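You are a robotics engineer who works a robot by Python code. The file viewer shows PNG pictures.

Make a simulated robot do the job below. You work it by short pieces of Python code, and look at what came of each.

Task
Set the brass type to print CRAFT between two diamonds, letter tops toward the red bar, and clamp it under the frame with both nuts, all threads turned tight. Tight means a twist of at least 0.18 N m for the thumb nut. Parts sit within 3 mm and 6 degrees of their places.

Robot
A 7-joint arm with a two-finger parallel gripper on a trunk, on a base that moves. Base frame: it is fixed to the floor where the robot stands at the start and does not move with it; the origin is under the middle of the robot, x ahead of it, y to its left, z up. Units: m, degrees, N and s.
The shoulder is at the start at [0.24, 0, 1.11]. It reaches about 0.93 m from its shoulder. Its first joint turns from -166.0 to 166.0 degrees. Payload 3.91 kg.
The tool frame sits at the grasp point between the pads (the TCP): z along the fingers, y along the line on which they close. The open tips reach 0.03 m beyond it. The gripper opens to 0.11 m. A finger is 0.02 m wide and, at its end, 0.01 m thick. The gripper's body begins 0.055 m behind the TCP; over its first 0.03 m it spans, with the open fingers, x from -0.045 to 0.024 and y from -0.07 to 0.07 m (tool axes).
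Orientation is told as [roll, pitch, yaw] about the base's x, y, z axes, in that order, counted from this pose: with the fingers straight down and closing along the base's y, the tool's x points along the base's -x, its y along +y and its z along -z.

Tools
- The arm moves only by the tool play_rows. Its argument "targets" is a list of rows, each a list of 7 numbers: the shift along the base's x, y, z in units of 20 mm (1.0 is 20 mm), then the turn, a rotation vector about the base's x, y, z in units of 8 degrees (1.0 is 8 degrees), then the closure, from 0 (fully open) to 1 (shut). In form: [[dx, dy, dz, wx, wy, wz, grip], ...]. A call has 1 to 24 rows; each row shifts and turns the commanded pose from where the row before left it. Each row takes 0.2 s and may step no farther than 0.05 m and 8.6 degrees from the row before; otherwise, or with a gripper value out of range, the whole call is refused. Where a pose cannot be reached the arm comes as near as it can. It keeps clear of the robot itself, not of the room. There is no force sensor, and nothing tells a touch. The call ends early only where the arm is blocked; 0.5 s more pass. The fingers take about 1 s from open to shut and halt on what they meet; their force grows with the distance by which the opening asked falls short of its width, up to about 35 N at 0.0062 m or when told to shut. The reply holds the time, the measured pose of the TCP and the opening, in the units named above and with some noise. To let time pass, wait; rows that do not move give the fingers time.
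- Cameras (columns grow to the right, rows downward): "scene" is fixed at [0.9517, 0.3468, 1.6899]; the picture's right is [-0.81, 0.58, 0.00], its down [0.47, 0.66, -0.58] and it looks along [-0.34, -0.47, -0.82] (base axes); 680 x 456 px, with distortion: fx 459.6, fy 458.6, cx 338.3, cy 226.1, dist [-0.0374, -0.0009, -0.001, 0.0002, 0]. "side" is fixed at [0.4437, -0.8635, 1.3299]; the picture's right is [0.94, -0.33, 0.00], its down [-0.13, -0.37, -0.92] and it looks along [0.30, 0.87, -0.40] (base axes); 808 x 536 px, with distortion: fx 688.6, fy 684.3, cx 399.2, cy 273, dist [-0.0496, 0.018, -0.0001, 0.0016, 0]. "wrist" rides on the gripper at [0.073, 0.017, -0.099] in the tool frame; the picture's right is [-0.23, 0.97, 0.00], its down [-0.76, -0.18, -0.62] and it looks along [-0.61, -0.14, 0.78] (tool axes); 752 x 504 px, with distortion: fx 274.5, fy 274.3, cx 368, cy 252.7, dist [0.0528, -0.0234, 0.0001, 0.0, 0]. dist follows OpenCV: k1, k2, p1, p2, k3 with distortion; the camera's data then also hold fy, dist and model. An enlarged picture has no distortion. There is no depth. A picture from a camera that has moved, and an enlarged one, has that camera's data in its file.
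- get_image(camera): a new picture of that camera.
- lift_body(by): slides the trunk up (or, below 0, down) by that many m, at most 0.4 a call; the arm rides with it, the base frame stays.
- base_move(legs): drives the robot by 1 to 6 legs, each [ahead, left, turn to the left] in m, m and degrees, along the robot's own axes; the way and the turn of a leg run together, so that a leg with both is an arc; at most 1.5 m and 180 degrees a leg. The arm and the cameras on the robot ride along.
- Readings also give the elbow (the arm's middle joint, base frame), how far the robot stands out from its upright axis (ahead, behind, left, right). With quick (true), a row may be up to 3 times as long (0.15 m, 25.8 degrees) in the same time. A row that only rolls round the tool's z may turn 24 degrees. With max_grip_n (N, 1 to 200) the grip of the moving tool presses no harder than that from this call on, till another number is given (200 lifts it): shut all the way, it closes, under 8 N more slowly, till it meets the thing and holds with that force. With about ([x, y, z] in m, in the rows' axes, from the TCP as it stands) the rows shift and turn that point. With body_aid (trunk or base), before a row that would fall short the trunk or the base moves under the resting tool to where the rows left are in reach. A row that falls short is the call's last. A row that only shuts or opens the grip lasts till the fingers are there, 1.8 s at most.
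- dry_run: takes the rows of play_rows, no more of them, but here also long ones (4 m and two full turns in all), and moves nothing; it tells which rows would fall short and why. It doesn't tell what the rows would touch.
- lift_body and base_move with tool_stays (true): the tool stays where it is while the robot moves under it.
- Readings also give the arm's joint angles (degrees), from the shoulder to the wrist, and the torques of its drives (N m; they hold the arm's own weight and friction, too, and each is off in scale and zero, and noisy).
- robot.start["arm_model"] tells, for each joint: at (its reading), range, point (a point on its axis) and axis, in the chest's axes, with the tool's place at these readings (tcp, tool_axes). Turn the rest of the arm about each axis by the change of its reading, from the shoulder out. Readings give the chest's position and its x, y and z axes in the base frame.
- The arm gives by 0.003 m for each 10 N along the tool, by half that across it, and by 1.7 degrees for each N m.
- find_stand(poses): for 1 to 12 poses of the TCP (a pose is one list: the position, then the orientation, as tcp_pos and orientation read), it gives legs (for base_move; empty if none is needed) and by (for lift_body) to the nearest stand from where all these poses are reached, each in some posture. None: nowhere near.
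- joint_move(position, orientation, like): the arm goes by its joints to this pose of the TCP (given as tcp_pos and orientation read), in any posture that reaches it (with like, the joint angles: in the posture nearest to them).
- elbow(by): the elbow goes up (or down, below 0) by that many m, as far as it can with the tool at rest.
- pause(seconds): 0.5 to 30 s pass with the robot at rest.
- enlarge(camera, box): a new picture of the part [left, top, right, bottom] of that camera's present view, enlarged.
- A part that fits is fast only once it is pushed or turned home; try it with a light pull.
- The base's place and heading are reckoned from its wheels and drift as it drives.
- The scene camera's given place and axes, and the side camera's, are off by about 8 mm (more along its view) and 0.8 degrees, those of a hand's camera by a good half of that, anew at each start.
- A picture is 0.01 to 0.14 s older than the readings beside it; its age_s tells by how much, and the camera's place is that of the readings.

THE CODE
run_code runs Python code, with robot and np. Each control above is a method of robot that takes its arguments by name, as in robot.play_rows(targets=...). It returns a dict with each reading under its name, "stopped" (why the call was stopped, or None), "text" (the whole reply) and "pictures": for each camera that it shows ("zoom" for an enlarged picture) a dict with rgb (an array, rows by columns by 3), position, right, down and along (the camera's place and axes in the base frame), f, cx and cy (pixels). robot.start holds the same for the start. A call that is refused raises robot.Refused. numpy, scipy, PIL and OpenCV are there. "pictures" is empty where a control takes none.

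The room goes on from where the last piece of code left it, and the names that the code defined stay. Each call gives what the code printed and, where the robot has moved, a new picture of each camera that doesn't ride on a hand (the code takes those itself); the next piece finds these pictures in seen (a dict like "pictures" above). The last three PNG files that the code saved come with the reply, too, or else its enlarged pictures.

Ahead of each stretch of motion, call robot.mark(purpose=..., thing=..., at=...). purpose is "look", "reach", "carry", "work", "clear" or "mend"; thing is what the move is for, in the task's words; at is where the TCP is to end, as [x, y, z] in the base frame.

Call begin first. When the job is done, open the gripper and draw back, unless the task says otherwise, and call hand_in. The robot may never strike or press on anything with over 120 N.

Request:
begin()

```text
The code runs in /workdir/runs/start0.
time: 0.0
tcp_pos: [0.4803, 0.0149, 1.2228]
orientation: [0.0, -0.1, 0.0]
gripper_width: 0.11
joint angles: [67.7, 111.1, -40.5, 124.2, -41.0, 112.6, -103.3]
joint torques: [1.08, 9.58, 5.05, -4.79, -0.04, 0.02, -0.1]
elbow: [0.386, -0.2929, 1.2644]
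trunk travel left (down, up): [-0.625, 0.057]
robot x, y, heading: [-0.0016, 0.0036, -0.2]
stands out: [0.526, 0.34, 0.34, 0.359]
chest position: [0.1397, 0.0003, 1.1099]
chest axes: [[1.0, 0.0, 0.0], [0.0, 1.0, 0.0], [0.0, 0.0, 1.0]]
at 0 s; pictures: scene, side
```

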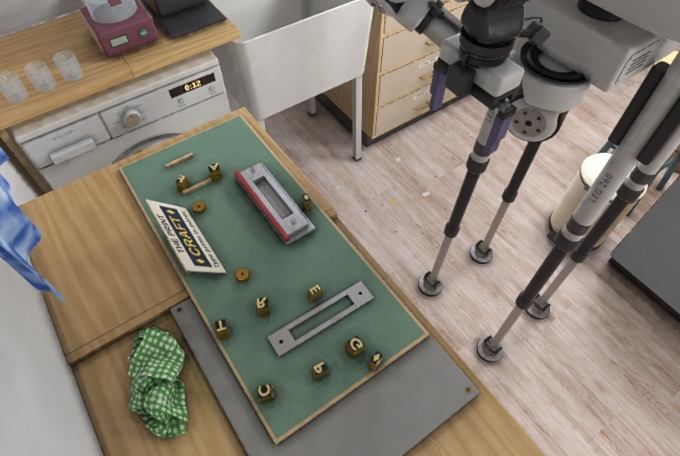

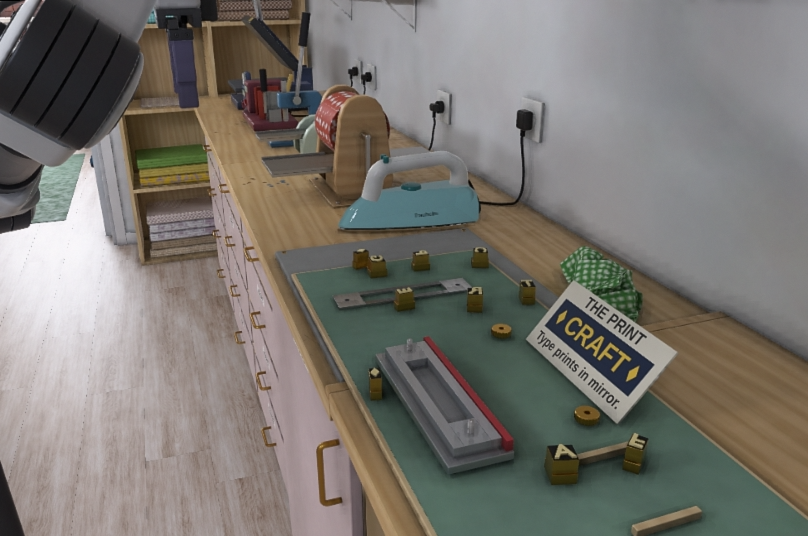

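```python
import json
print({k:(v if k not in ('pictures','text') else None) for k,v in robot.start.items()})
from PIL import Image
def save(p,name):
    Image.fromarray(p['rgb']).save(name)
def info(p): 
    return {k:v for k,v in p.items() if k!='rgb'}
r=robot.enlarge(camera='scene',box=[130,130,330,280]); z1=r['pictures']['zoom']; print(info(z1), z1['rgb'].shape); save(z1,'a.png')
r=robot.enlarge(camera='scene',box=[200,260,400,410]); z2=r['pictures']['zoom']; save(z2,'b.png')
r=robot.get_image(camera='wrist'); w=r['pictures']['wrist']; save(w,'c.png'); print(info(w))
```

```text
{'stopped': None, 'text': None, 'time': 0.0, 'tcp_pos': [0.4803, 0.0149, 1.2228], 'orientation': [0.0, -0.1, 0.0], 'gripper_width': 0.11, 'joint angles': [67.7, 111.1, -40.5, 124.2, -41.0, 112.6, -103.3], 'joint torques': [1.08, 9.58, 5.05, -4.79, -0.04, 0.02, -0.1], 'elbow': [0.386, -0.2929, 1.2644], 'trunk travel left (down, up)': [-0.625, 0.057], 'robot x, y, heading': [-0.0016, 0.0036, -0.2], 'stands out': [0.526, 0.34, 0.34, 0.359], 'chest position': [0.1397, 0.0003, 1.1099], 'chest axes': [[1.0, 0.0, 0.0], [0.0, 1.0, 0.0], [0.0, 0.0, 1.0]], 'pictures': None, 'arm_model': {'at': [67.73, 111.14, -40.45, 124.19, -40.96, 112.6, -103.29], 'range': [[-164.0, 164.0], [-66.0, 124.0], [-147.0, 147.0], [2.0, 147.0], [-164.0, 164.0], [-115.0, 115.0], [-172.0, 172.0]], 'point': [[0.1, 0.0, 0.1], [0.1, 0.0, 0.0], [0.1382, -0.0932, 0.039], [0.2448, -0.2931, 0.1549], [0.2893, -0.2048, 0.2238], [0.3412, 0.0151, 0.3179], [0.3412, 0.0151, 0.2479]], 'axis': [[0.0, 0.0, -1.0], [-0.9254, -0.379, 0.0], [0.3535, -0.8631, 0.3607], [-0.7929, -0.0718, 0.6051], [0.212, 0.8985, 0.3844], [-0.9733, 0.2296, 0.0], [0.0001, 0.0001, -1.0]], 'slides': [False, False, False, False, False, False, False], 'tcp': [0.3412, 0.0151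, 0.1129], 'tool_axes': [[-1.0, -0.0003, -0.0001], [-0.0003, 1.0, 0.0001], [0.0001, 0.0001, -1.0]]}}
{'position': array([0.9517, 0.3468, 1.6899]), 'right': array([-0.8132,  0.5819,  0.    ]), 'down': array([ 0.4747,  0.6634, -0.5785]), 'along': array([-0.3366, -0.4704, -0.8157]), 'f': 1380.2, 'cx': 668.0, 'cy': 291.4, 'age_s': 0.116} (455, 680, 3)
{'position': array([0.4074, 0.031 , 1.3208]), 'right': array([2.266e-01, 9.740e-01, 3.000e-04]), 'down': array([ 0.761 , -0.1773,  0.624 ]), 'along': array([ 0.6079, -0.1411, -0.7814]), 'f': 274.5, 'cx': 368.0, 'cy': 252.7, 'fy': 274.3, 'dist': array([ 0.0528, -0.0234,  0.0001,  0.    ,  0.    ]), 'model': 'radial', 'age_s': 0.096}
at 0 s; pictures: a.png, b.png, c.png
```

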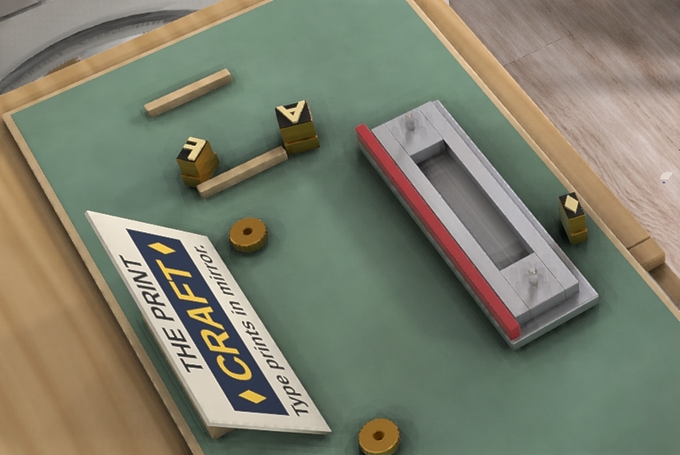

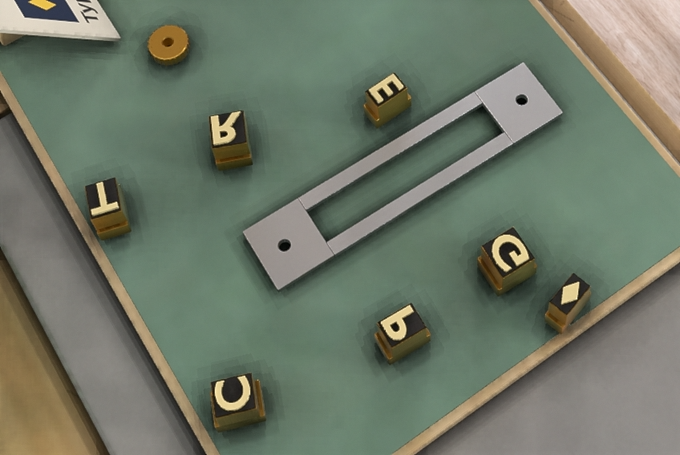

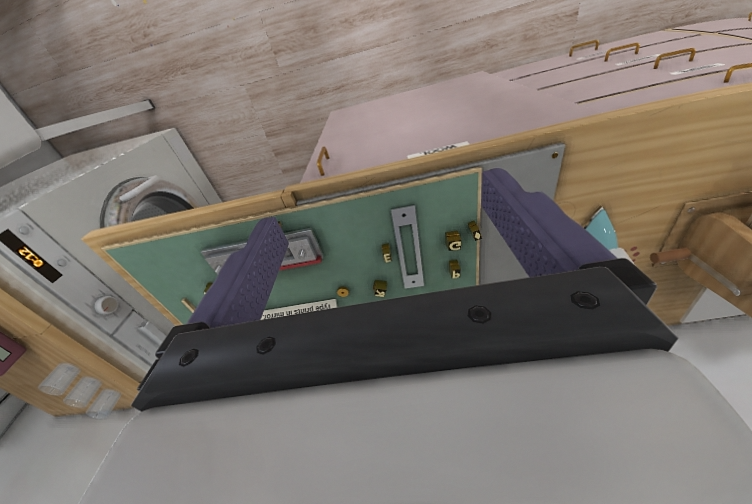

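```python
def zoom(cam,box,name=None):
    r=robot.enlarge(camera=cam,box=[int(b) for b in box]); z=r['pictures']['zoom']
    if name: save(z,name)
    return z
s_hold=zoom('side',[350,320,550,490],'a.png'); print(info(s_hold), s_hold['rgb'].shape)
s_far=zoom('side',[320,220,550,350],'b.png'); print(info(s_far), s_far['rgb'].shape)
s_near=zoom('side',[520,385,740,536],'c.png'); print(info(s_near), s_near['rgb'].shape)
S0=robot.start['pictures']; print({k:info(v) for k,v in S0.items()})
```

```text
{'position': array([ 0.4437, -0.8635,  1.3299]), 'right': array([ 0.9446, -0.3282,  0.    ]), 'down': array([-0.1298, -0.3735, -0.9185]), 'along': array([ 0.3014,  0.8676, -0.3955]), 'f': 2150.1, 'cx': 244.5, 'cy': -147.8, 'age_s': 0.105} (539, 808, 3)
{'position': array([ 0.4437, -0.8635,  1.3299]), 'right': array([ 0.9446, -0.3282,  0.    ]), 'down': array([-0.1298, -0.3735, -0.9185]), 'along': array([ 0.3014,  0.8676, -0.3955]), 'f': 2414.8, 'cx': 278.2, 'cy': 226.8, 'age_s': 0.105} (539, 808, 3)
{'position': array([ 0.4437, -0.8635,  1.3299]), 'right': array([ 0.9446, -0.3282,  0.    ]), 'down': array([-0.1298, -0.3735, -0.9185]), 'along': array([ 0.3014,  0.8676, -0.3955]), 'f': 2379.4, 'cx': -402.3, 'cy': -390.4, 'age_s': 0.105} (539, 808, 3)
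{'scene': {'position': array([0.9517, 0.3468, 1.6899]), 'right': array([-0.8132,  0.5819,  0.    ]), 'down': array([ 0.4747,  0.6634, -0.5785]), 'along': array([-0.3366, -0.4704, -0.8157]), 'f': 459.6, 'cx': 338.3, 'cy': 226.1, 'fy': 458.6, 'dist': array([-0.0374, -0.0009, -0.001 ,  0.0002,  0.    ]), 'model': 'radial', 'age_s': 0.116}, 'wrist': {'position': array([0.4074, 0.031 , 1.3208]), 'right': array([2.266e-01, 9.740e-01, 3.000e-04]), 'down': array([ 0.761 , -0.1773,  0.624 ]), 'along': array([ 0.6079, -0.1411, -0.7814]), 'f': 274.5, 'cx': 368.0, 'cy': 252.7, 'fy': 274.3, 'dist': array([ 0.0528, -0.0234,  0.0001,  0.    ,  0.    ]), 'model': 'radial', 'age_s': 0.096}, 'side': {'position': array([ 0.4437, -0.8635,  1.3299]), 'right': array([ 0.9446, -0.3282,  0.    ]), 'down': array([-0.1298, -0.3735, -0.9185]), 'along': array([ 0.3014,  0.8676, -0.3955]), 'f': 688.6, 'cx': 399.2, 'cy': 273.0, 'fy': 684.3, 'dist': array([-0.0496,  0.018 , -0.0001,  0.0016,  0.    ]), 'model': 'radial', 'age_s': 0.105}}
at 0 s; pictures: a.png, b.png, c.png
```

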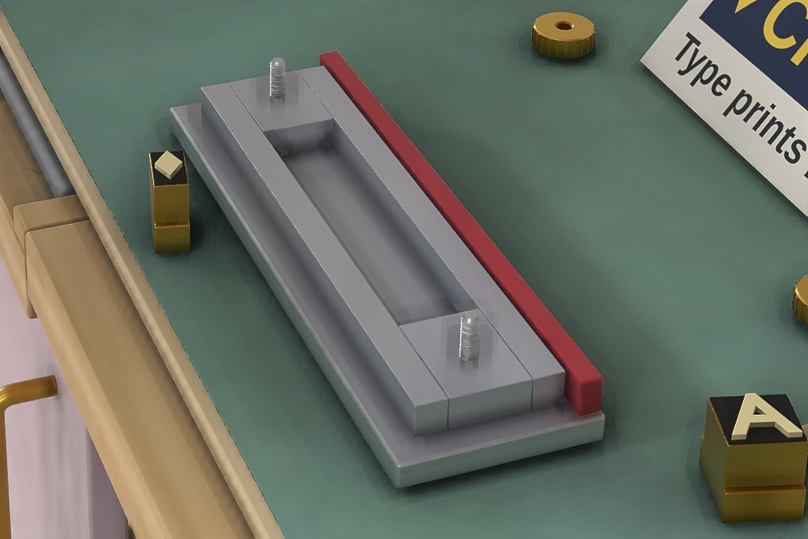

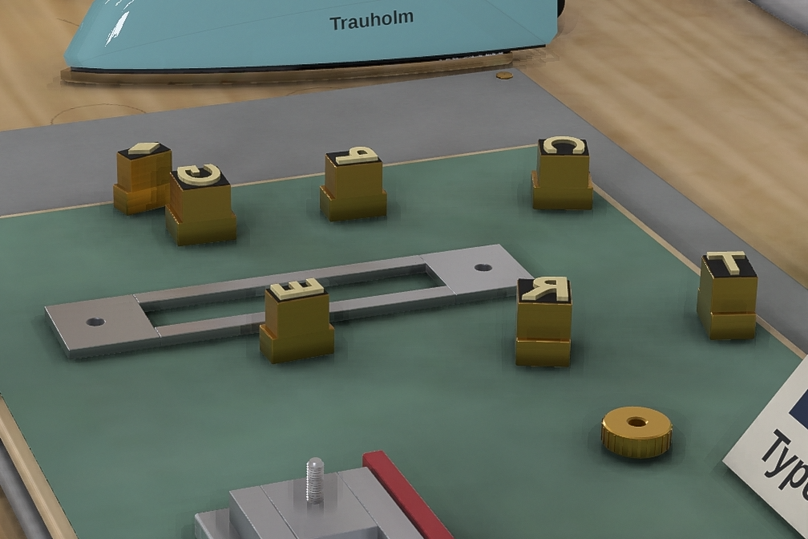

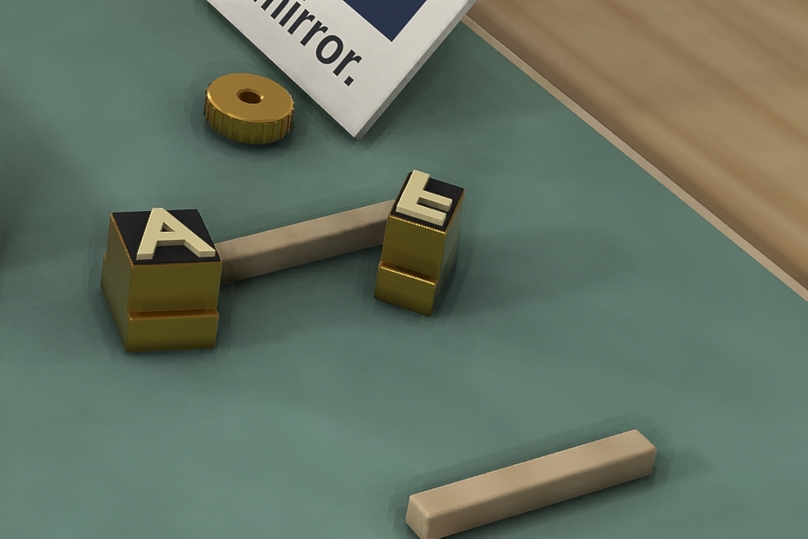

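```python
import cv2
cent={'A':(215,172),'F':(183,184),'D1':(307,201),'nut1':(199,207),'nut2':(242,274),'R':(263,306),'E':(315,294),'T':(222,329),'C':(266,393),'P':(320,371),'G':(355,347),'D2':(375,361)}
Z={}
tiles=[]
for k,(u,v) in cent.items():
    z=zoom('scene',[u-57,v-38,u+57,v+38]); Z[k]=z
    im=z['rgb']; h,w=im.shape[:2]
    t=im[h//2-100:h//2+100,w//2-100:w//2+100]
    t=cv2.resize(t,None,fx=1.6,fy=1.6,interpolation=cv2.INTER_CUBIC).copy()
    cv2.putText(t,k,(5,20),0,0.7,(255,255,255),2)
    tiles.append(t)
print(info(z),z['rgb'].shape)
M=np.vstack([np.hstack(tiles[i*4:i*4+4]) for i in range(3)])
Image.fromarray(M).save('a.png')
```

```text
{'position': array([0.9517, 0.3468, 1.6899]), 'right': array([-0.8132,  0.5819,  0.    ]), 'down': array([ 0.4747,  0.6634, -0.5785]), 'along': array([-0.3366, -0.4704, -0.8157]), 'f': 2704.8, 'cx': 122.3, 'cy': -572.8, 'age_s': 0.116} (455, 680, 3)
at 0 s; pictures: a.png
```

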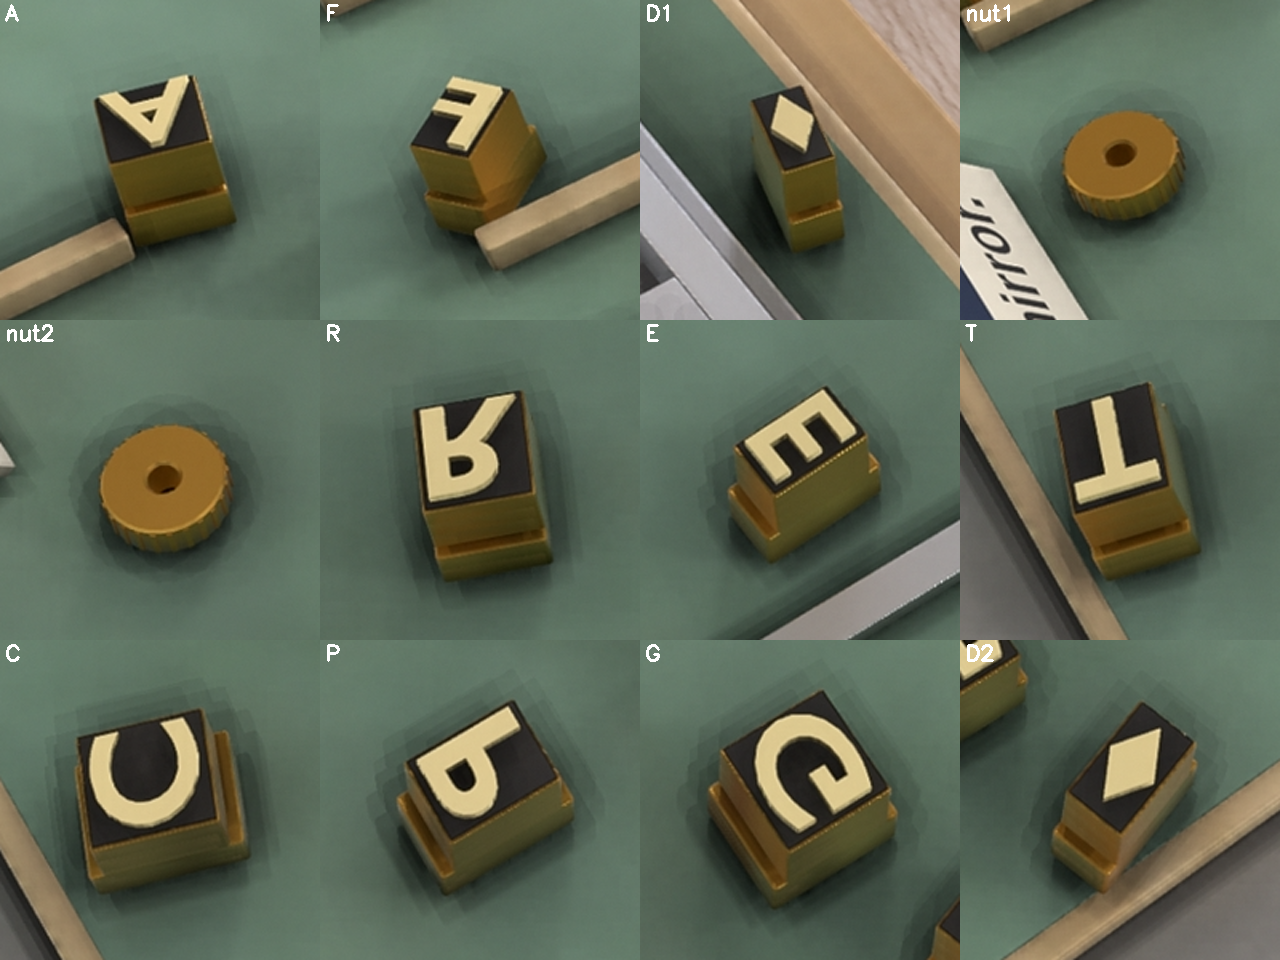

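```python
h1=zoom('scene',[215,152,345,250],'a.png'); print(info(h1))
f1=zoom('scene',[260,275,385,360],'b.png'); print(info(f1))
```

```text
{'position': array([0.9517, 0.3468, 1.6899]), 'right': array([-0.8132,  0.5819,  0.    ]), 'down': array([ 0.4747,  0.6634, -0.5785]), 'along': array([-0.3366, -0.4704, -0.8157]), 'f': 2125.3, 'cx': 610.5, 'cy': 344.2, 'age_s': 0.116}
{'position': array([0.9517, 0.3468, 1.6899]), 'right': array([-0.8132,  0.5819,  0.    ]), 'down': array([ 0.4747,  0.6634, -0.5785]), 'along': array([-0.3366, -0.4704, -0.8157]), 'f': 2438.8, 'cx': 424.3, 'cy': -260.3, 'age_s': 0.116}
at 0 s; pictures: a.png, b.png
```

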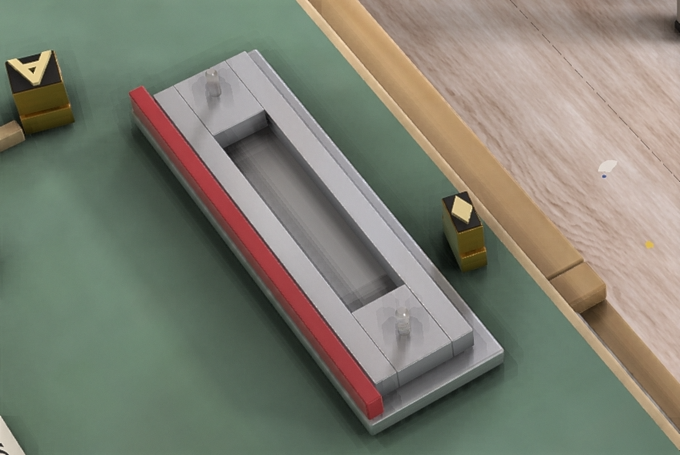

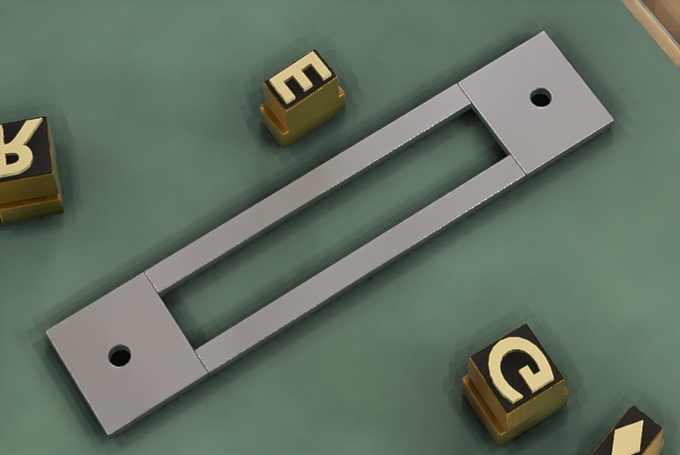

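```python
from scipy.optimize import least_squares
from scipy.spatial.transform import Rotation as Rot
np.set_printoptions(precision=4,suppress=True,linewidth=150)
def Rm(p):
    R=np.array([p['right'],p['down'],p['along']],float)
    U,_,Vt=np.linalg.svd(R); return U@Vt   # rows: cam axes in base
def norm_xy(p,u,v):
    fx=p['f']; fy=p.get('fy',fx)
    x=(u-p['cx'])/fx; y=(v-p['cy'])/fy
    if 'dist' in p:
        K=np.array([[fx,0,p['cx']],[0,fy,p['cy']],[0,0,1]])
        q=cv2.undistortPointsIter(np.array([[[u,v]]],float),K,np.array(p['dist'],float),None,None,(3,100,1e-10))
        x,y=q[0,0]
    return np.array([x,y])
def ray(p,u,v):
    x,y=norm_xy(p,u,v); d=Rm(p).T@np.array([x,y,1]); return np.array(p['position']),d/np.linalg.norm(d)
def proj(p,P):
    P=np.atleast_2d(P); c=(P-np.array(p['position']))@Rm(p).T
    x=c[:,0]/c[:,2]; y=c[:,1]/c[:,2]
    if 'dist' in p:
        k1,k2,p1,p2,k3=p['dist']; r2=x*x+y*y; s=1+k1*r2+k2*r2**2+k3*r2**3
        x,y=x*s+2*p1*x*y+p2*(r2+2*x*x), y*s+p1*(r2+2*y*y)+2*p2*x*y
    return np.stack([p['cx']+p['f']*x,p['cy']+p.get('fy',p['f'])*y],1)
def onz(p,u,v,z):
    o,d=ray(p,u,v); return o+d*(z-o[2])/d[2]
def tri(obs):
    A=np.zeros((3,3));b=np.zeros(3);rs=[ray(*o) for o in obs]
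    for o,d in rs:
        M=np.eye(3)-np.outer(d,d);A+=M;b+=M@o
    P=np.linalg.solve(A,b)
    return P,[round(1000*np.linalg.norm(np.cross(P-o,d)),1) for o,d in rs]
pairs={
'base_near_-x':((h1,257,50),(s_hold,398,466)),
'base_far_-x':((h1,503,351),(s_hold,171,108)),
'blk_near_-x':((h1,246,53),(s_hold,416,405)),
'blk_far_-x':((h1,472,331),(s_hold,201,88)),
'slot_far_-x':((h1,405,286),(s_hold,263,130)),
'slot_far_+x':((h1,352,312),(s_hold,333,119)),
'slot_near_-x':((h1,265,110),(s_hold,398,325)),
'slot_near_+x':((h1,214,137),(s_hold,478,308)),
'stud_far':((h1,403,313),(s_hold,277,61)),
'stud_near':((h1,212,74),(s_hold,471,317)),
'hole_-x':((f1,540,97),(s_far,95,321)),
'hole_+x':((f1,120,355),(s_far,483,267)),
'fr_-x-y':((f1,545,31),(s_far,69,350)),
'fr_-x+y':((f1,613,120),(s_far,45,306)),
'fr_+x+y':((f1,109,433),(s_far,499,244)),
'D1':((h1,462,209),(s_hold,168,163)),
}
for k,o in pairs.items(): print(k,*tri(o))
```

```text
base_near_-x [ 0.6634 -0.3701  0.8906] [np.float64(2.1), np.float64(2.1)]
base_far_-x [ 0.6643 -0.1391  0.8916] [np.float64(0.4), np.float64(0.4)]
blk_near_-x [ 0.6736 -0.3598  0.9037] [np.float64(2.0), np.float64(2.0)]
blk_far_-x [ 0.6741 -0.1489  0.9042] [np.float64(0.4), np.float64(0.4)]
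slot_far_-x [ 0.6858 -0.1881  0.9047] [np.float64(0.1), np.float64(0.1)]
slot_far_+x [ 0.7138 -0.1896  0.905 ] [np.float64(0.4), np.float64(0.4)]
slot_near_-x [ 0.6848 -0.3203  0.9044] [np.float64(1.4), np.float64(1.4)]
slot_near_+x [ 0.7138 -0.32    0.9042] [np.float64(1.5), np.float64(1.5)]
stud_far [ 0.6998 -0.1651  0.9203] [np.float64(0.0), np.float64(0.0)]
stud_near [ 0.6996 -0.3432  0.9195] [np.float64(1.8), np.float64(1.8)]
hole_-x [0.6767 0.0387 0.8859] [np.float64(2.1), np.float64(2.1)]
hole_+x [0.8539 0.034  0.8874] [np.float64(1.6), np.float64(1.6)]
fr_-x-y [0.6591 0.0175 0.885 ] [np.float64(1.4), np.float64(1.4)]
fr_-x+y [0.6605 0.0614 0.8854] [np.float64(2.1), np.float64(2.1)]
fr_+x+y [0.8712 0.0551 0.8874] [np.float64(1.6), np.float64(1.6)]
D1 [ 0.6415 -0.2073  0.91  ] [np.float64(0.2), np.float64(0.2)]
at 0 s; pictures: none, as the robot has not moved
```

```python
g1=zoom('side',[110,0,260,120],'a.png')
g2=zoom('scene',[390,20,560,170],'b.png')
w1=zoom('wrist',[320,190,500,310],'c.png'); print(info(w1))
```

```text
{'position': array([0.4074, 0.031 , 1.3208]), 'right': array([0.2266, 0.974 , 0.0003]), 'down': array([ 0.761 , -0.1773,  0.624 ]), 'along': array([ 0.6079, -0.1411, -0.7814]), 'f': 1154.8, 'cx': 201.9, 'cy': 263.0, 'age_s': 0.096}
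at 0 s; pictures: a.png, b.png, c.png
```

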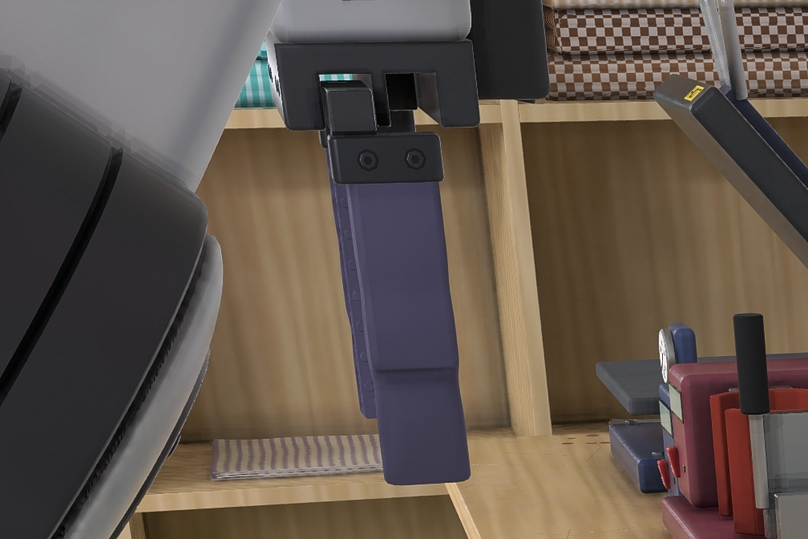

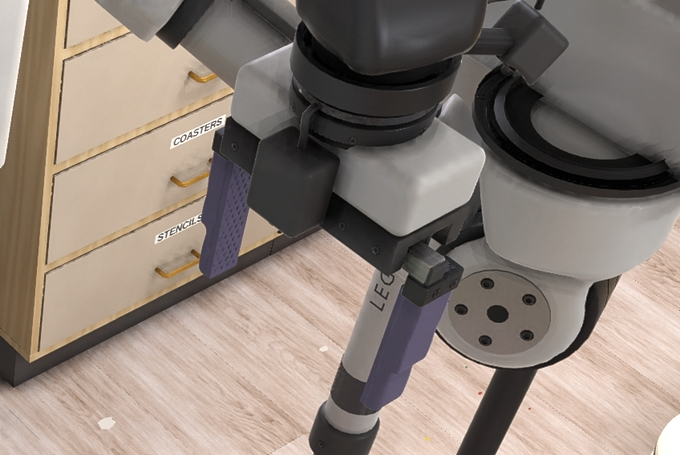

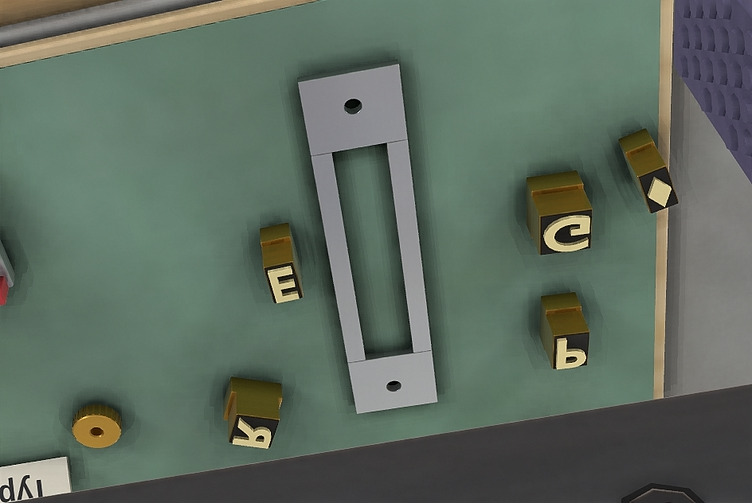

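```python
keys=list(cent.keys())
def tile2z(k,u,v):
    i=keys.index(k); u-= (i%4)*320; v-=(i//4)*320
    return (u+.5)/1.6-.5+240,(v+.5)/1.6-.5+127
cor={'A':[(95,99),(194,75),(212,139),(108,163)],
'F':[(412,148),(452,80),(511,89),(474,156)],
'D1':[(752,99),(803,86),(835,155),(784,168)],
'R':[(414,409),(523,391),(536,490),(424,510)],
'T':[(1056,409),(1151,382),(1169,483),(1073,511)],
'C':[(78,738),(203,709),(217,818),(89,849)],
'D2':[(1142,703),(1195,740),(1119,835),(1064,797)],
'E':[(735,448),(827,387),(868,432),(776,494)],
'P':[(406,761),(514,701),(559,776),(451,840)],
'G':[(720,752),(822,691),(891,789),(788,851)]}
for k,c in cor.items():
    P=np.array([onz(Z[k],*tile2z(k,*q),0.909) for q in c])
    e=[P[(i+1)%4]-P[i] for i in range(4)]
    print(k,P.mean(0),[round(1000*np.linalg.norm(x),1) for x in e],[round(np.degrees(np.arctan2(x[1],x[0])),1) for x in e])
for k,q in {'nut1':(1120,153),'nut2':(164,478)}.items(): print(k,onz(Z[k],*tile2z(k,*q),0.889))
print(tri([(Z['nut1'],*tile2z('nut1',1120,153)),(s_near,250,96)]))
print(tri([(Z['nut2'],*tile2z('nut2',164,478)),(s_far,637,421),(w1,96,431)]))
print('sign',tri([(z1,86,211),(S0['side'],677,352)]),tri([(z1,210,427),(S0['side'],575,281)]),tri([(z1,331,431),(S0['side'],527,341)]),tri([(z1,209,235),(S0['side'],617,422)]))
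print('stick', onz(z1,200,187,.889),onz(z1,283,150,.889),onz(z1,146,107,.889),onz(z1,228,72,.889))
```

```text
A [ 0.7656 -0.4047  0.909 ] [np.float64(24.3), np.float64(22.4), np.float64(25.1), np.float64(21.9)] [np.float64(163.5), np.float64(74.1), np.float64(-17.6), np.float64(-108.1)]
F [ 0.8432 -0.4158  0.909 ] [np.float64(22.1), np.float64(15.0), np.float64(21.7), np.float64(15.4)] [np.float64(-139.2), np.float64(133.4), np.float64(41.8), np.float64(-44.9)]
D1 [ 0.6415 -0.2067  0.909 ] [np.float64(12.2), np.float64(21.8), np.float64(12.1), np.float64(21.8)] [np.float64(162.9), np.float64(76.1), np.float64(-17.4), np.float64(-103.5)]
R [ 0.8475 -0.043   0.909 ] [np.float64(21.6), np.float64(21.8), np.float64(21.9), np.float64(22.1)] [np.float64(154.9), np.float64(66.2), np.float64(-24.4), np.float64(-114.6)]
T [ 0.9316 -0.0473  0.909 ] [np.float64(18.4), np.float64(21.6), np.float64(18.4), np.float64(21.7)] [np.float64(162.1), np.float64(71.6), np.float64(-17.7), np.float64(-108.2)]
C [0.9265 0.0993 0.909 ] [np.float64(22.5), np.float64(19.4), np.float64(22.7), np.float64(19.6)] [np.float64(157.5), np.float64(66.6), np.float64(-22.1), np.float64(-114.0)]
D2 [0.7394 0.1632 0.909 ] [np.float64(11.7), np.float64(23.1), np.float64(12.0), np.float64(23.3)] [np.float64(107.8), np.float64(14.4), np.float64(-71.3), np.float64(-166.2)]
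E [ 0.7518 -0.0084  0.909 ] [np.float64(22.6), np.float64(13.2), np.float64(22.5), np.float64(13.2)] [np.float64(-178.3), np.float64(94.3), np.float64(1.8), np.float64(-85.6)]
P [0.8285 0.1213 0.909 ] [np.float64(22.3), np.float64(16.1), np.float64(22.4), np.float64(16.6)] [np.float64(174.1), np.float64(85.8), np.float64(-4.7), np.float64(-94.6)]
G [0.7534 0.1222 0.909 ] [np.float64(22.7), np.float64(22.7), np.float64(22.7), np.float64(22.6)] [np.float64(176.1), np.float64(87.4), np.float64(-4.2), np.float64(-92.5)]
nut1 [ 0.8407 -0.3389  0.889 ]
nut2 [ 0.8452 -0.1315  0.889 ]
(array([ 0.8425, -0.3371,  0.8923]), [np.float64(1.6), np.float64(1.6)])
(array([ 0.8447, -0.1292,  0.8913]), [np.float64(1.1), np.float64(1.7), np.float64(2.4)])
sign (array([ 0.9329, -0.357 ,  0.9616]), [np.float64(1.4), np.float64(1.4)]) (array([ 0.9356, -0.1542,  0.9601]), [np.float64(0.9), np.float64(0.9)]) (array([ 0.8691, -0.157 ,  0.8829]), [np.float64(0.6), np.float64(0.6)]) (array([ 0.8671, -0.3564,  0.8861]), [np.float64(2.7), np.float64(2.7)])
stick [ 0.8513 -0.398   0.889 ] [ 0.784  -0.3951  0.889 ] [ 0.8514 -0.4983  0.889 ] [ 0.7826 -0.4957  0.889 ]
at 0 s; pictures: none, as the robot has not moved
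```

```python
AM=robot.start['arm_model']
q0=np.array(AM['at']); PT=np.array(AM['point']); AX=np.array(AM['axis']); AX/=np.linalg.norm(AX,axis=1)[:,None]
RNG=np.array(AM['range'])
def fk(q,chest):
    R=np.eye(3);t=np.zeros(3);pts=[]
    for i in range(7):
        pts.append(R@PT[i]+t+chest)
        Ri=Rot.from_rotvec(AX[i]*np.radians(q[i]-q0[i])).as_matrix()
        t=t+R@(PT[i]-Ri@PT[i]); R=R@Ri
    return R@np.array(AM['tcp'])+t+chest, R@np.array(AM['tool_axes']).T, pts
R0=np.diag([-1.,1,-1])
def Rtool(o): return Rot.from_euler('xyz',o,degrees=True).as_matrix()@R0
def ik(p,R,chest,qi,w=0.002):
    def f(q):
        a,b,_=fk(q,chest)
        return np.r_[(a-p)*100,Rot.from_matrix(b@R.T).as_rotvec()*30,w*(q-qi)*np.array([1,1,1,1,1,1,.05])]
    lo=RNG[:,0].copy();hi=RNG[:,1].copy();lo[6]=-720;hi[6]=720
    s=least_squares(f,np.clip(qi,lo+.1,hi-.1),bounds=(lo,hi)); return s.x,np.linalg.norm(s.fun[:6])
ch0=np.array(robot.start['chest position'])
print(fk(q0,ch0)[0])
T={'D2':(.7394,.1632,-76),'slot+':(.70,-.195,-90),'T':(.9316,-.0473,-18),'F':(.8432,-.4158,-229),'A':(.7656,-.4047,-17),'R':(.8475,-.043,-24),'C':(.9265,.0993,67),'D1':(.6415,-.2067,-15),'frame':(.765,.036,0),'nut1':(.84,-.338,-90),'stud':(.70,-.343,-90)}
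for sh in [(0.12,-0.10,0),(0.10,-0.15,0),(0.10,0,0),(0.12,-0.05,0.05)]:
    print(sh)
    for k,(x,y,yaw) in T.items():
        qi=q0.copy(); qi[6]=q0[6]-yaw
        q,e=ik(np.array([x,y,.928]),Rtool([0,0,yaw]),ch0+sh,qi)
        print('  ',k,np.round(q),round(e,3),np.round(fk(q,ch0+sh)[2][3],2))
```

```text
[0.4809 0.0154 1.2228]
(0.12, -0.1, 0)
   D2 [ 21.  92. -88. 112. -88.  92. -13.] 0.001 [ 0.71 -0.2   1.12]
   slot+ [ 82.  90. -86. 133. -87.  93. -39.] 0.001 [ 0.45 -0.45  1.11]
   T [  38.   91.  -88.   86.  -89.   92. -114.] 0.001 [ 0.67 -0.29  1.12]
   F [ 76.  91. -88.  85. -89.  92.  58.] 0.001 [ 0.48 -0.44  1.12]
   A [  88.   91.  -87.  102.  -89.   93. -149.] 0.001 [ 0.41 -0.46  1.12]
   R [ 46.  91. -88. 106. -88.  92. -97.] 0.001 [ 0.63 -0.33  1.12]
   C [  20.   92.  -88.   79.  -89.   92. -188.] 0.001 [ 0.71 -0.19  1.12]
   D1 [  92.   90.  -85.  142.  -86.   93. -115.] 0.001 [ 0.38 -0.46  1.11]
   frame [  41.   91.  -87.  119.  -87.   92. -102.] 0.001 [ 0.66 -0.31  1.12]
   nut1 [ 74.  91. -88.  95. -89.  92. -69.] 0.001 [ 0.49 -0.44  1.12]
   stud [ 96.  90. -86. 120. -88.  93. -65.] 0.001 [ 0.36 -0.46  1.11]
(0.1, -0.15, 0)
   D2 [ 13.  92. -88. 102. -88.  92. -15.] 0.001 [ 0.7  -0.2   1.12]
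   slot+ [ 73.  91. -86. 131. -87.  92. -32.] 0.001 [ 0.48 -0.48  1.12]
   T [  30.   91.  -88.   79.  -89.   92. -113.] 0.001 [ 0.67 -0.3   1.12]
   F [ 71.  91. -88.  87. -89.  92.  65.] 0.001 [ 0.49 -0.48  1.12]
   A [  83.   91.  -87.  104.  -89.   92. -142.] 0.001 [ 0.42 -0.5   1.12]
   R [ 38.  91. -88.  99. -88.  92. -94.] 0.001 [ 0.65 -0.34  1.12]
   C [  11.   92.  -89.   68.  -89.   92. -190.] 0.001 [ 0.7  -0.18  1.12]
   D1 [  81.   90.  -86.  141.  -86.   93. -105.] 0.001 [ 0.43 -0.5   1.11]
   frame [  32.   91.  -88.  111.  -88.   92. -101.] 0.001 [ 0.66 -0.31  1.12]
   nut1 [ 69.  91. -88.  96. -89.  92. -63.] 0.001 [ 0.5  -0.47  1.12]
   stud [ 89.  90. -87. 122. -88.  93. -57.] 0.001 [ 0.38 -0.51  1.11]
(0.1, 0, 0)
   D2 [ 37.  91. -87. 118. -87.  92. -23.] 0.001 [ 0.65 -0.19  1.12]
   slot+ [ 89.  90. -87. 122. -88.  93. -57.] 0.001 [ 0.38 -0.36  1.11]
   T [  45.   91.  -88.   81.  -89.   92. -126.] 0.001 [ 0.62 -0.23  1.12]
   F [ 71.  91. -88.  62. -89.  92.  40.] 0.001 [ 0.49 -0.33  1.12]
   A [  85.   91.  -88.   82.  -89.   92. -165.] 0.001 [ 0.41 -0.35  1.12]
   R [  56.   91.  -88.  101.  -88.   92. -110.] 0.001 [ 0.57 -0.28  1.12]
   C [  31.   91.  -88.   80.  -89.   92. -197.] 0.001 [ 0.67 -0.15  1.12]
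   D1 [ 100.   90.  -86.  130.  -88.   93. -134.] 0.001 [ 0.31 -0.36  1.11]
   frame [  55.   91.  -87.  119.  -88.   92. -116.] 0.001 [ 0.58 -0.27  1.12]
   nut1 [ 73.  91. -88.  78. -89.  92. -85.] 0.001 [ 0.48 -0.33  1.12]
   stud [ 96.  91. -87. 104. -89.  93. -81.] 0.001 [ 0.34 -0.36  1.12]
(0.12, -0.05, 0.05)
   D2 [ 29.  87. -92. 117. -94.  89. -16.] 0.001 [ 0.69 -0.2   1.14]
   slot+ [ 88.  88. -94. 129. -94.  88. -48.] 0.001 [ 0.41 -0.41  1.15]
   T [  43.   87.  -91.   87.  -92.   89. -118.] 0.001 [ 0.65 -0.27  1.14]
   F [ 76.  88. -91.  77. -92.  88.  50.] 0.001 [ 0.48 -0.39  1.14]
   A [  89.   88.  -92.   95.  -92.   88. -157.] 0.001 [ 0.4  -0.41  1.14]
   R [  52.   87.  -92.  106.  -93.   89. -102.] 0.001 [ 0.61 -0.31  1.14]
   C [  27.   87.  -91.   83.  -92.   89. -191.] 0.001 [ 0.7  -0.18  1.14]
   D1 [  98.   89.  -95.  138.  -94.   88. -125.] 0.001 [ 0.34 -0.41  1.15]
   frame [  49.   87.  -93.  121.  -94.   89. -107.] 0.001 [ 0.62 -0.3   1.14]
   nut1 [ 76.  88. -92.  90. -92.  88. -76.] 0.001 [ 0.48 -0.39  1.14]
   stud [ 98.  88. -93. 114. -93.  88. -74.] 0.001 [ 0.34 -0.41  1.15]
at 0 s; pictures: none, as the robot has not moved
```

```python
import time
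SZ={'scene':(680,456),'side':(808,536),'wrist':(752,504)}
def mosaic(cam,box,k=6):
    W,H=SZ[cam]; tw,th=int(W/k),int(H/k)
    l,t,r,b=[int(x) for x in box]
    nx=max(1,int(np.ceil((r-l-tw)/(tw*.85)))+1); ny=max(1,int(np.ceil((b-t-th)/(th*.85)))+1)
    zs=[]
    for y in np.linspace(t,max(t,b-th),ny):
        for x in np.linspace(l,max(l,r-tw),nx):
            x=min(max(x,0),W-tw); y=min(max(y,0),H-th)
            zs.append(zoom(cam,[x,y,x+tw,y+th]))
    f=float(np.median([z['f'] for z in zs]))
    ex=np.array([[-z['cx']/z['f'],-z['cy']/z['f'],(z['rgb'].shape[1]-1-z['cx'])/z['f'],(z['rgb'].shape[0]-1-z['cy'])/z['f']] for z in zs])
    x0,y0=ex[:,0].min(),ex[:,1].min(); x1,y1=ex[:,2].max(),ex[:,3].max()
    cx,cy=-x0*f,-y0*f; Wm,Hm=int((x1-x0)*f)+1,int((y1-y0)*f)+1
    acc=np.zeros((Hm,Wm,3),np.float32); wt=np.zeros((Hm,Wm),np.float32)
    for z in zs:
        s=f/z['f']; A=np.array([[s,0,cx-s*z['cx']],[0,s,cy-s*z['cy']]])
        h,w=z['rgb'].shape[:2]
        m=np.minimum.outer(np.minimum(np.arange(h),np.arange(h)[::-1]),np.minimum(np.arange(w),np.arange(w)[::-1])).astype(np.float32).clip(0,30)
        mm=cv2.warpAffine(m,A,(Wm,Hm)); acc+=cv2.warpAffine(z['rgb'].astype(np.float32),A,(Wm,Hm),flags=cv2.INTER_CUBIC,borderMode=cv2.BORDER_REPLICATE)*mm[...,None]; wt+=mm
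    o={'rgb':(acc/np.maximum(wt,1e-3)[...,None]).clip(0,255).astype(np.uint8),'f':f,'cx':cx,'cy':cy,'cam':cam}
    for key in ('position','right','down','along'): o[key]=np.mean([z[key] for z in zs],0)
    o['sd']=np.std([z['position'] for z in zs],0); o['n']=len(zs)
    return o
t0=time.time()
MS=mosaic('scene',[150,140,400,415]); MD=mosaic('side',[320,235,720,500])
print(time.time()-t0,info(MS),MS['rgb'].shape,info(MD),MD['rgb'].shape)
save(MS,'a.png'); save(MD,'b.png')
```

```text
56.713831186294556 {'f': 2728.5, 'cx': np.float64(1139.5379504504504), 'cy': np.float64(515.5), 'cam': 'scene', 'position': array([0.9517, 0.3468, 1.6899]), 'right': array([-0.8132,  0.5819,  0.    ]), 'down': array([ 0.4747,  0.6634, -0.5785]), 'along': array([-0.3366, -0.4704, -0.8157]), 'sd': array([0., 0., 0.]), 'n': 15} (1656, 1513, 3) {'f': 4101.55, 'cx': np.float64(479.34852872832226), 'cy': np.float64(230.88095646002105), 'cam': 'side', 'position': array([ 0.4437, -0.8635,  1.3299]), 'right': array([ 0.9446, -0.3282,  0.    ]), 'down': array([-0.1298, -0.3735, -0.9185]), 'along': array([ 0.3014,  0.8676, -0.3955]), 'sd': array([0., 0., 0.]), 'n': 16} (1610, 2415, 3)
at 0 s; pictures: a.png
```

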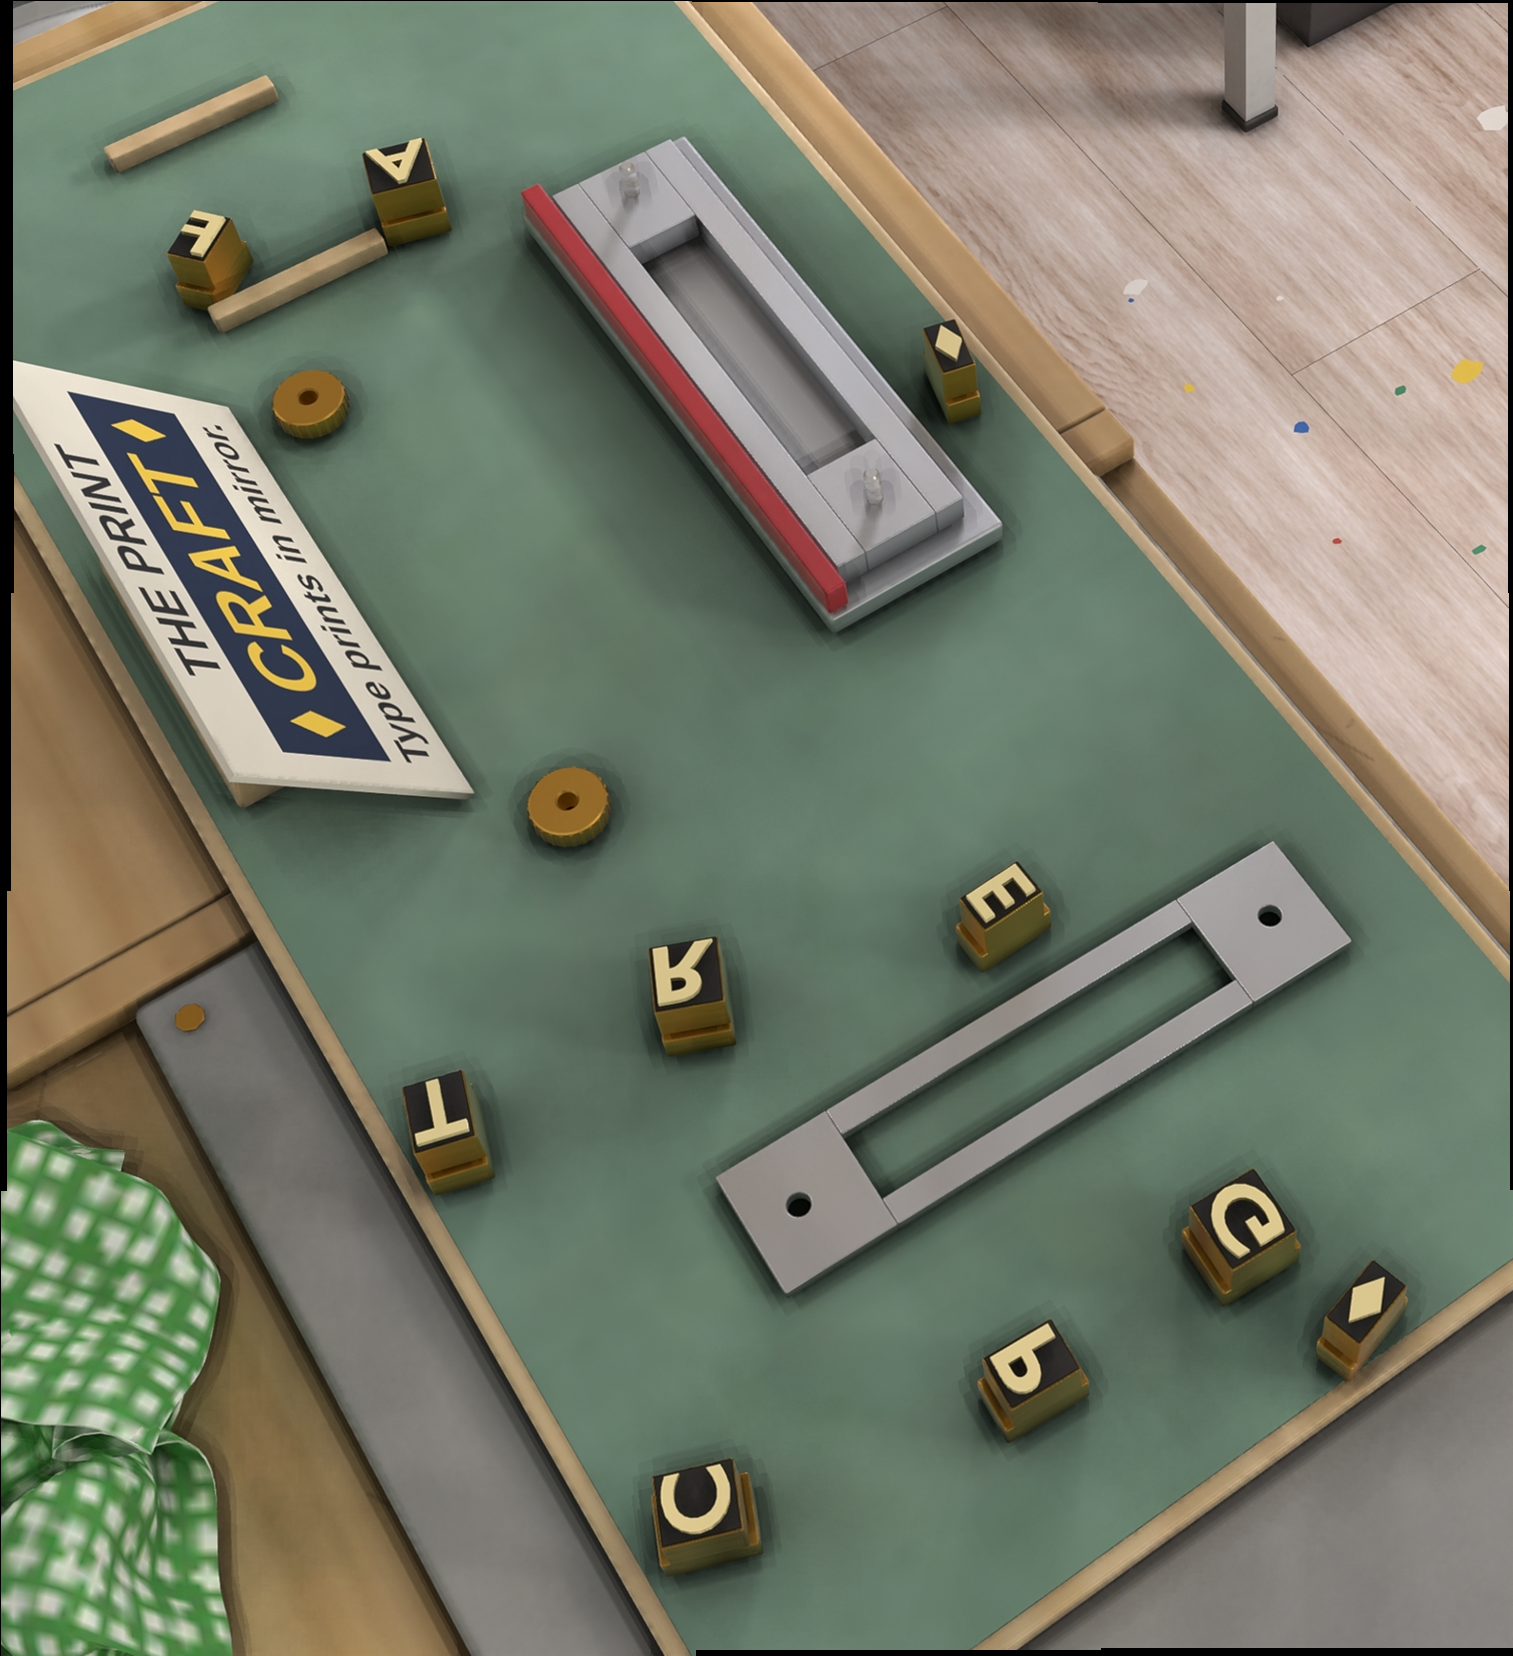

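```python
Image.fromarray(MD['rgb'][:800,:1400]).save('a.png')
Image.fromarray(MD['rgb'][560:1610,200:1300]).save('b.png')
Image.fromarray(MD['rgb'][900:1610,1250:2150]).save('c.png')
```

```text
at 0 s; pictures: a.png, b.png, c.png
```

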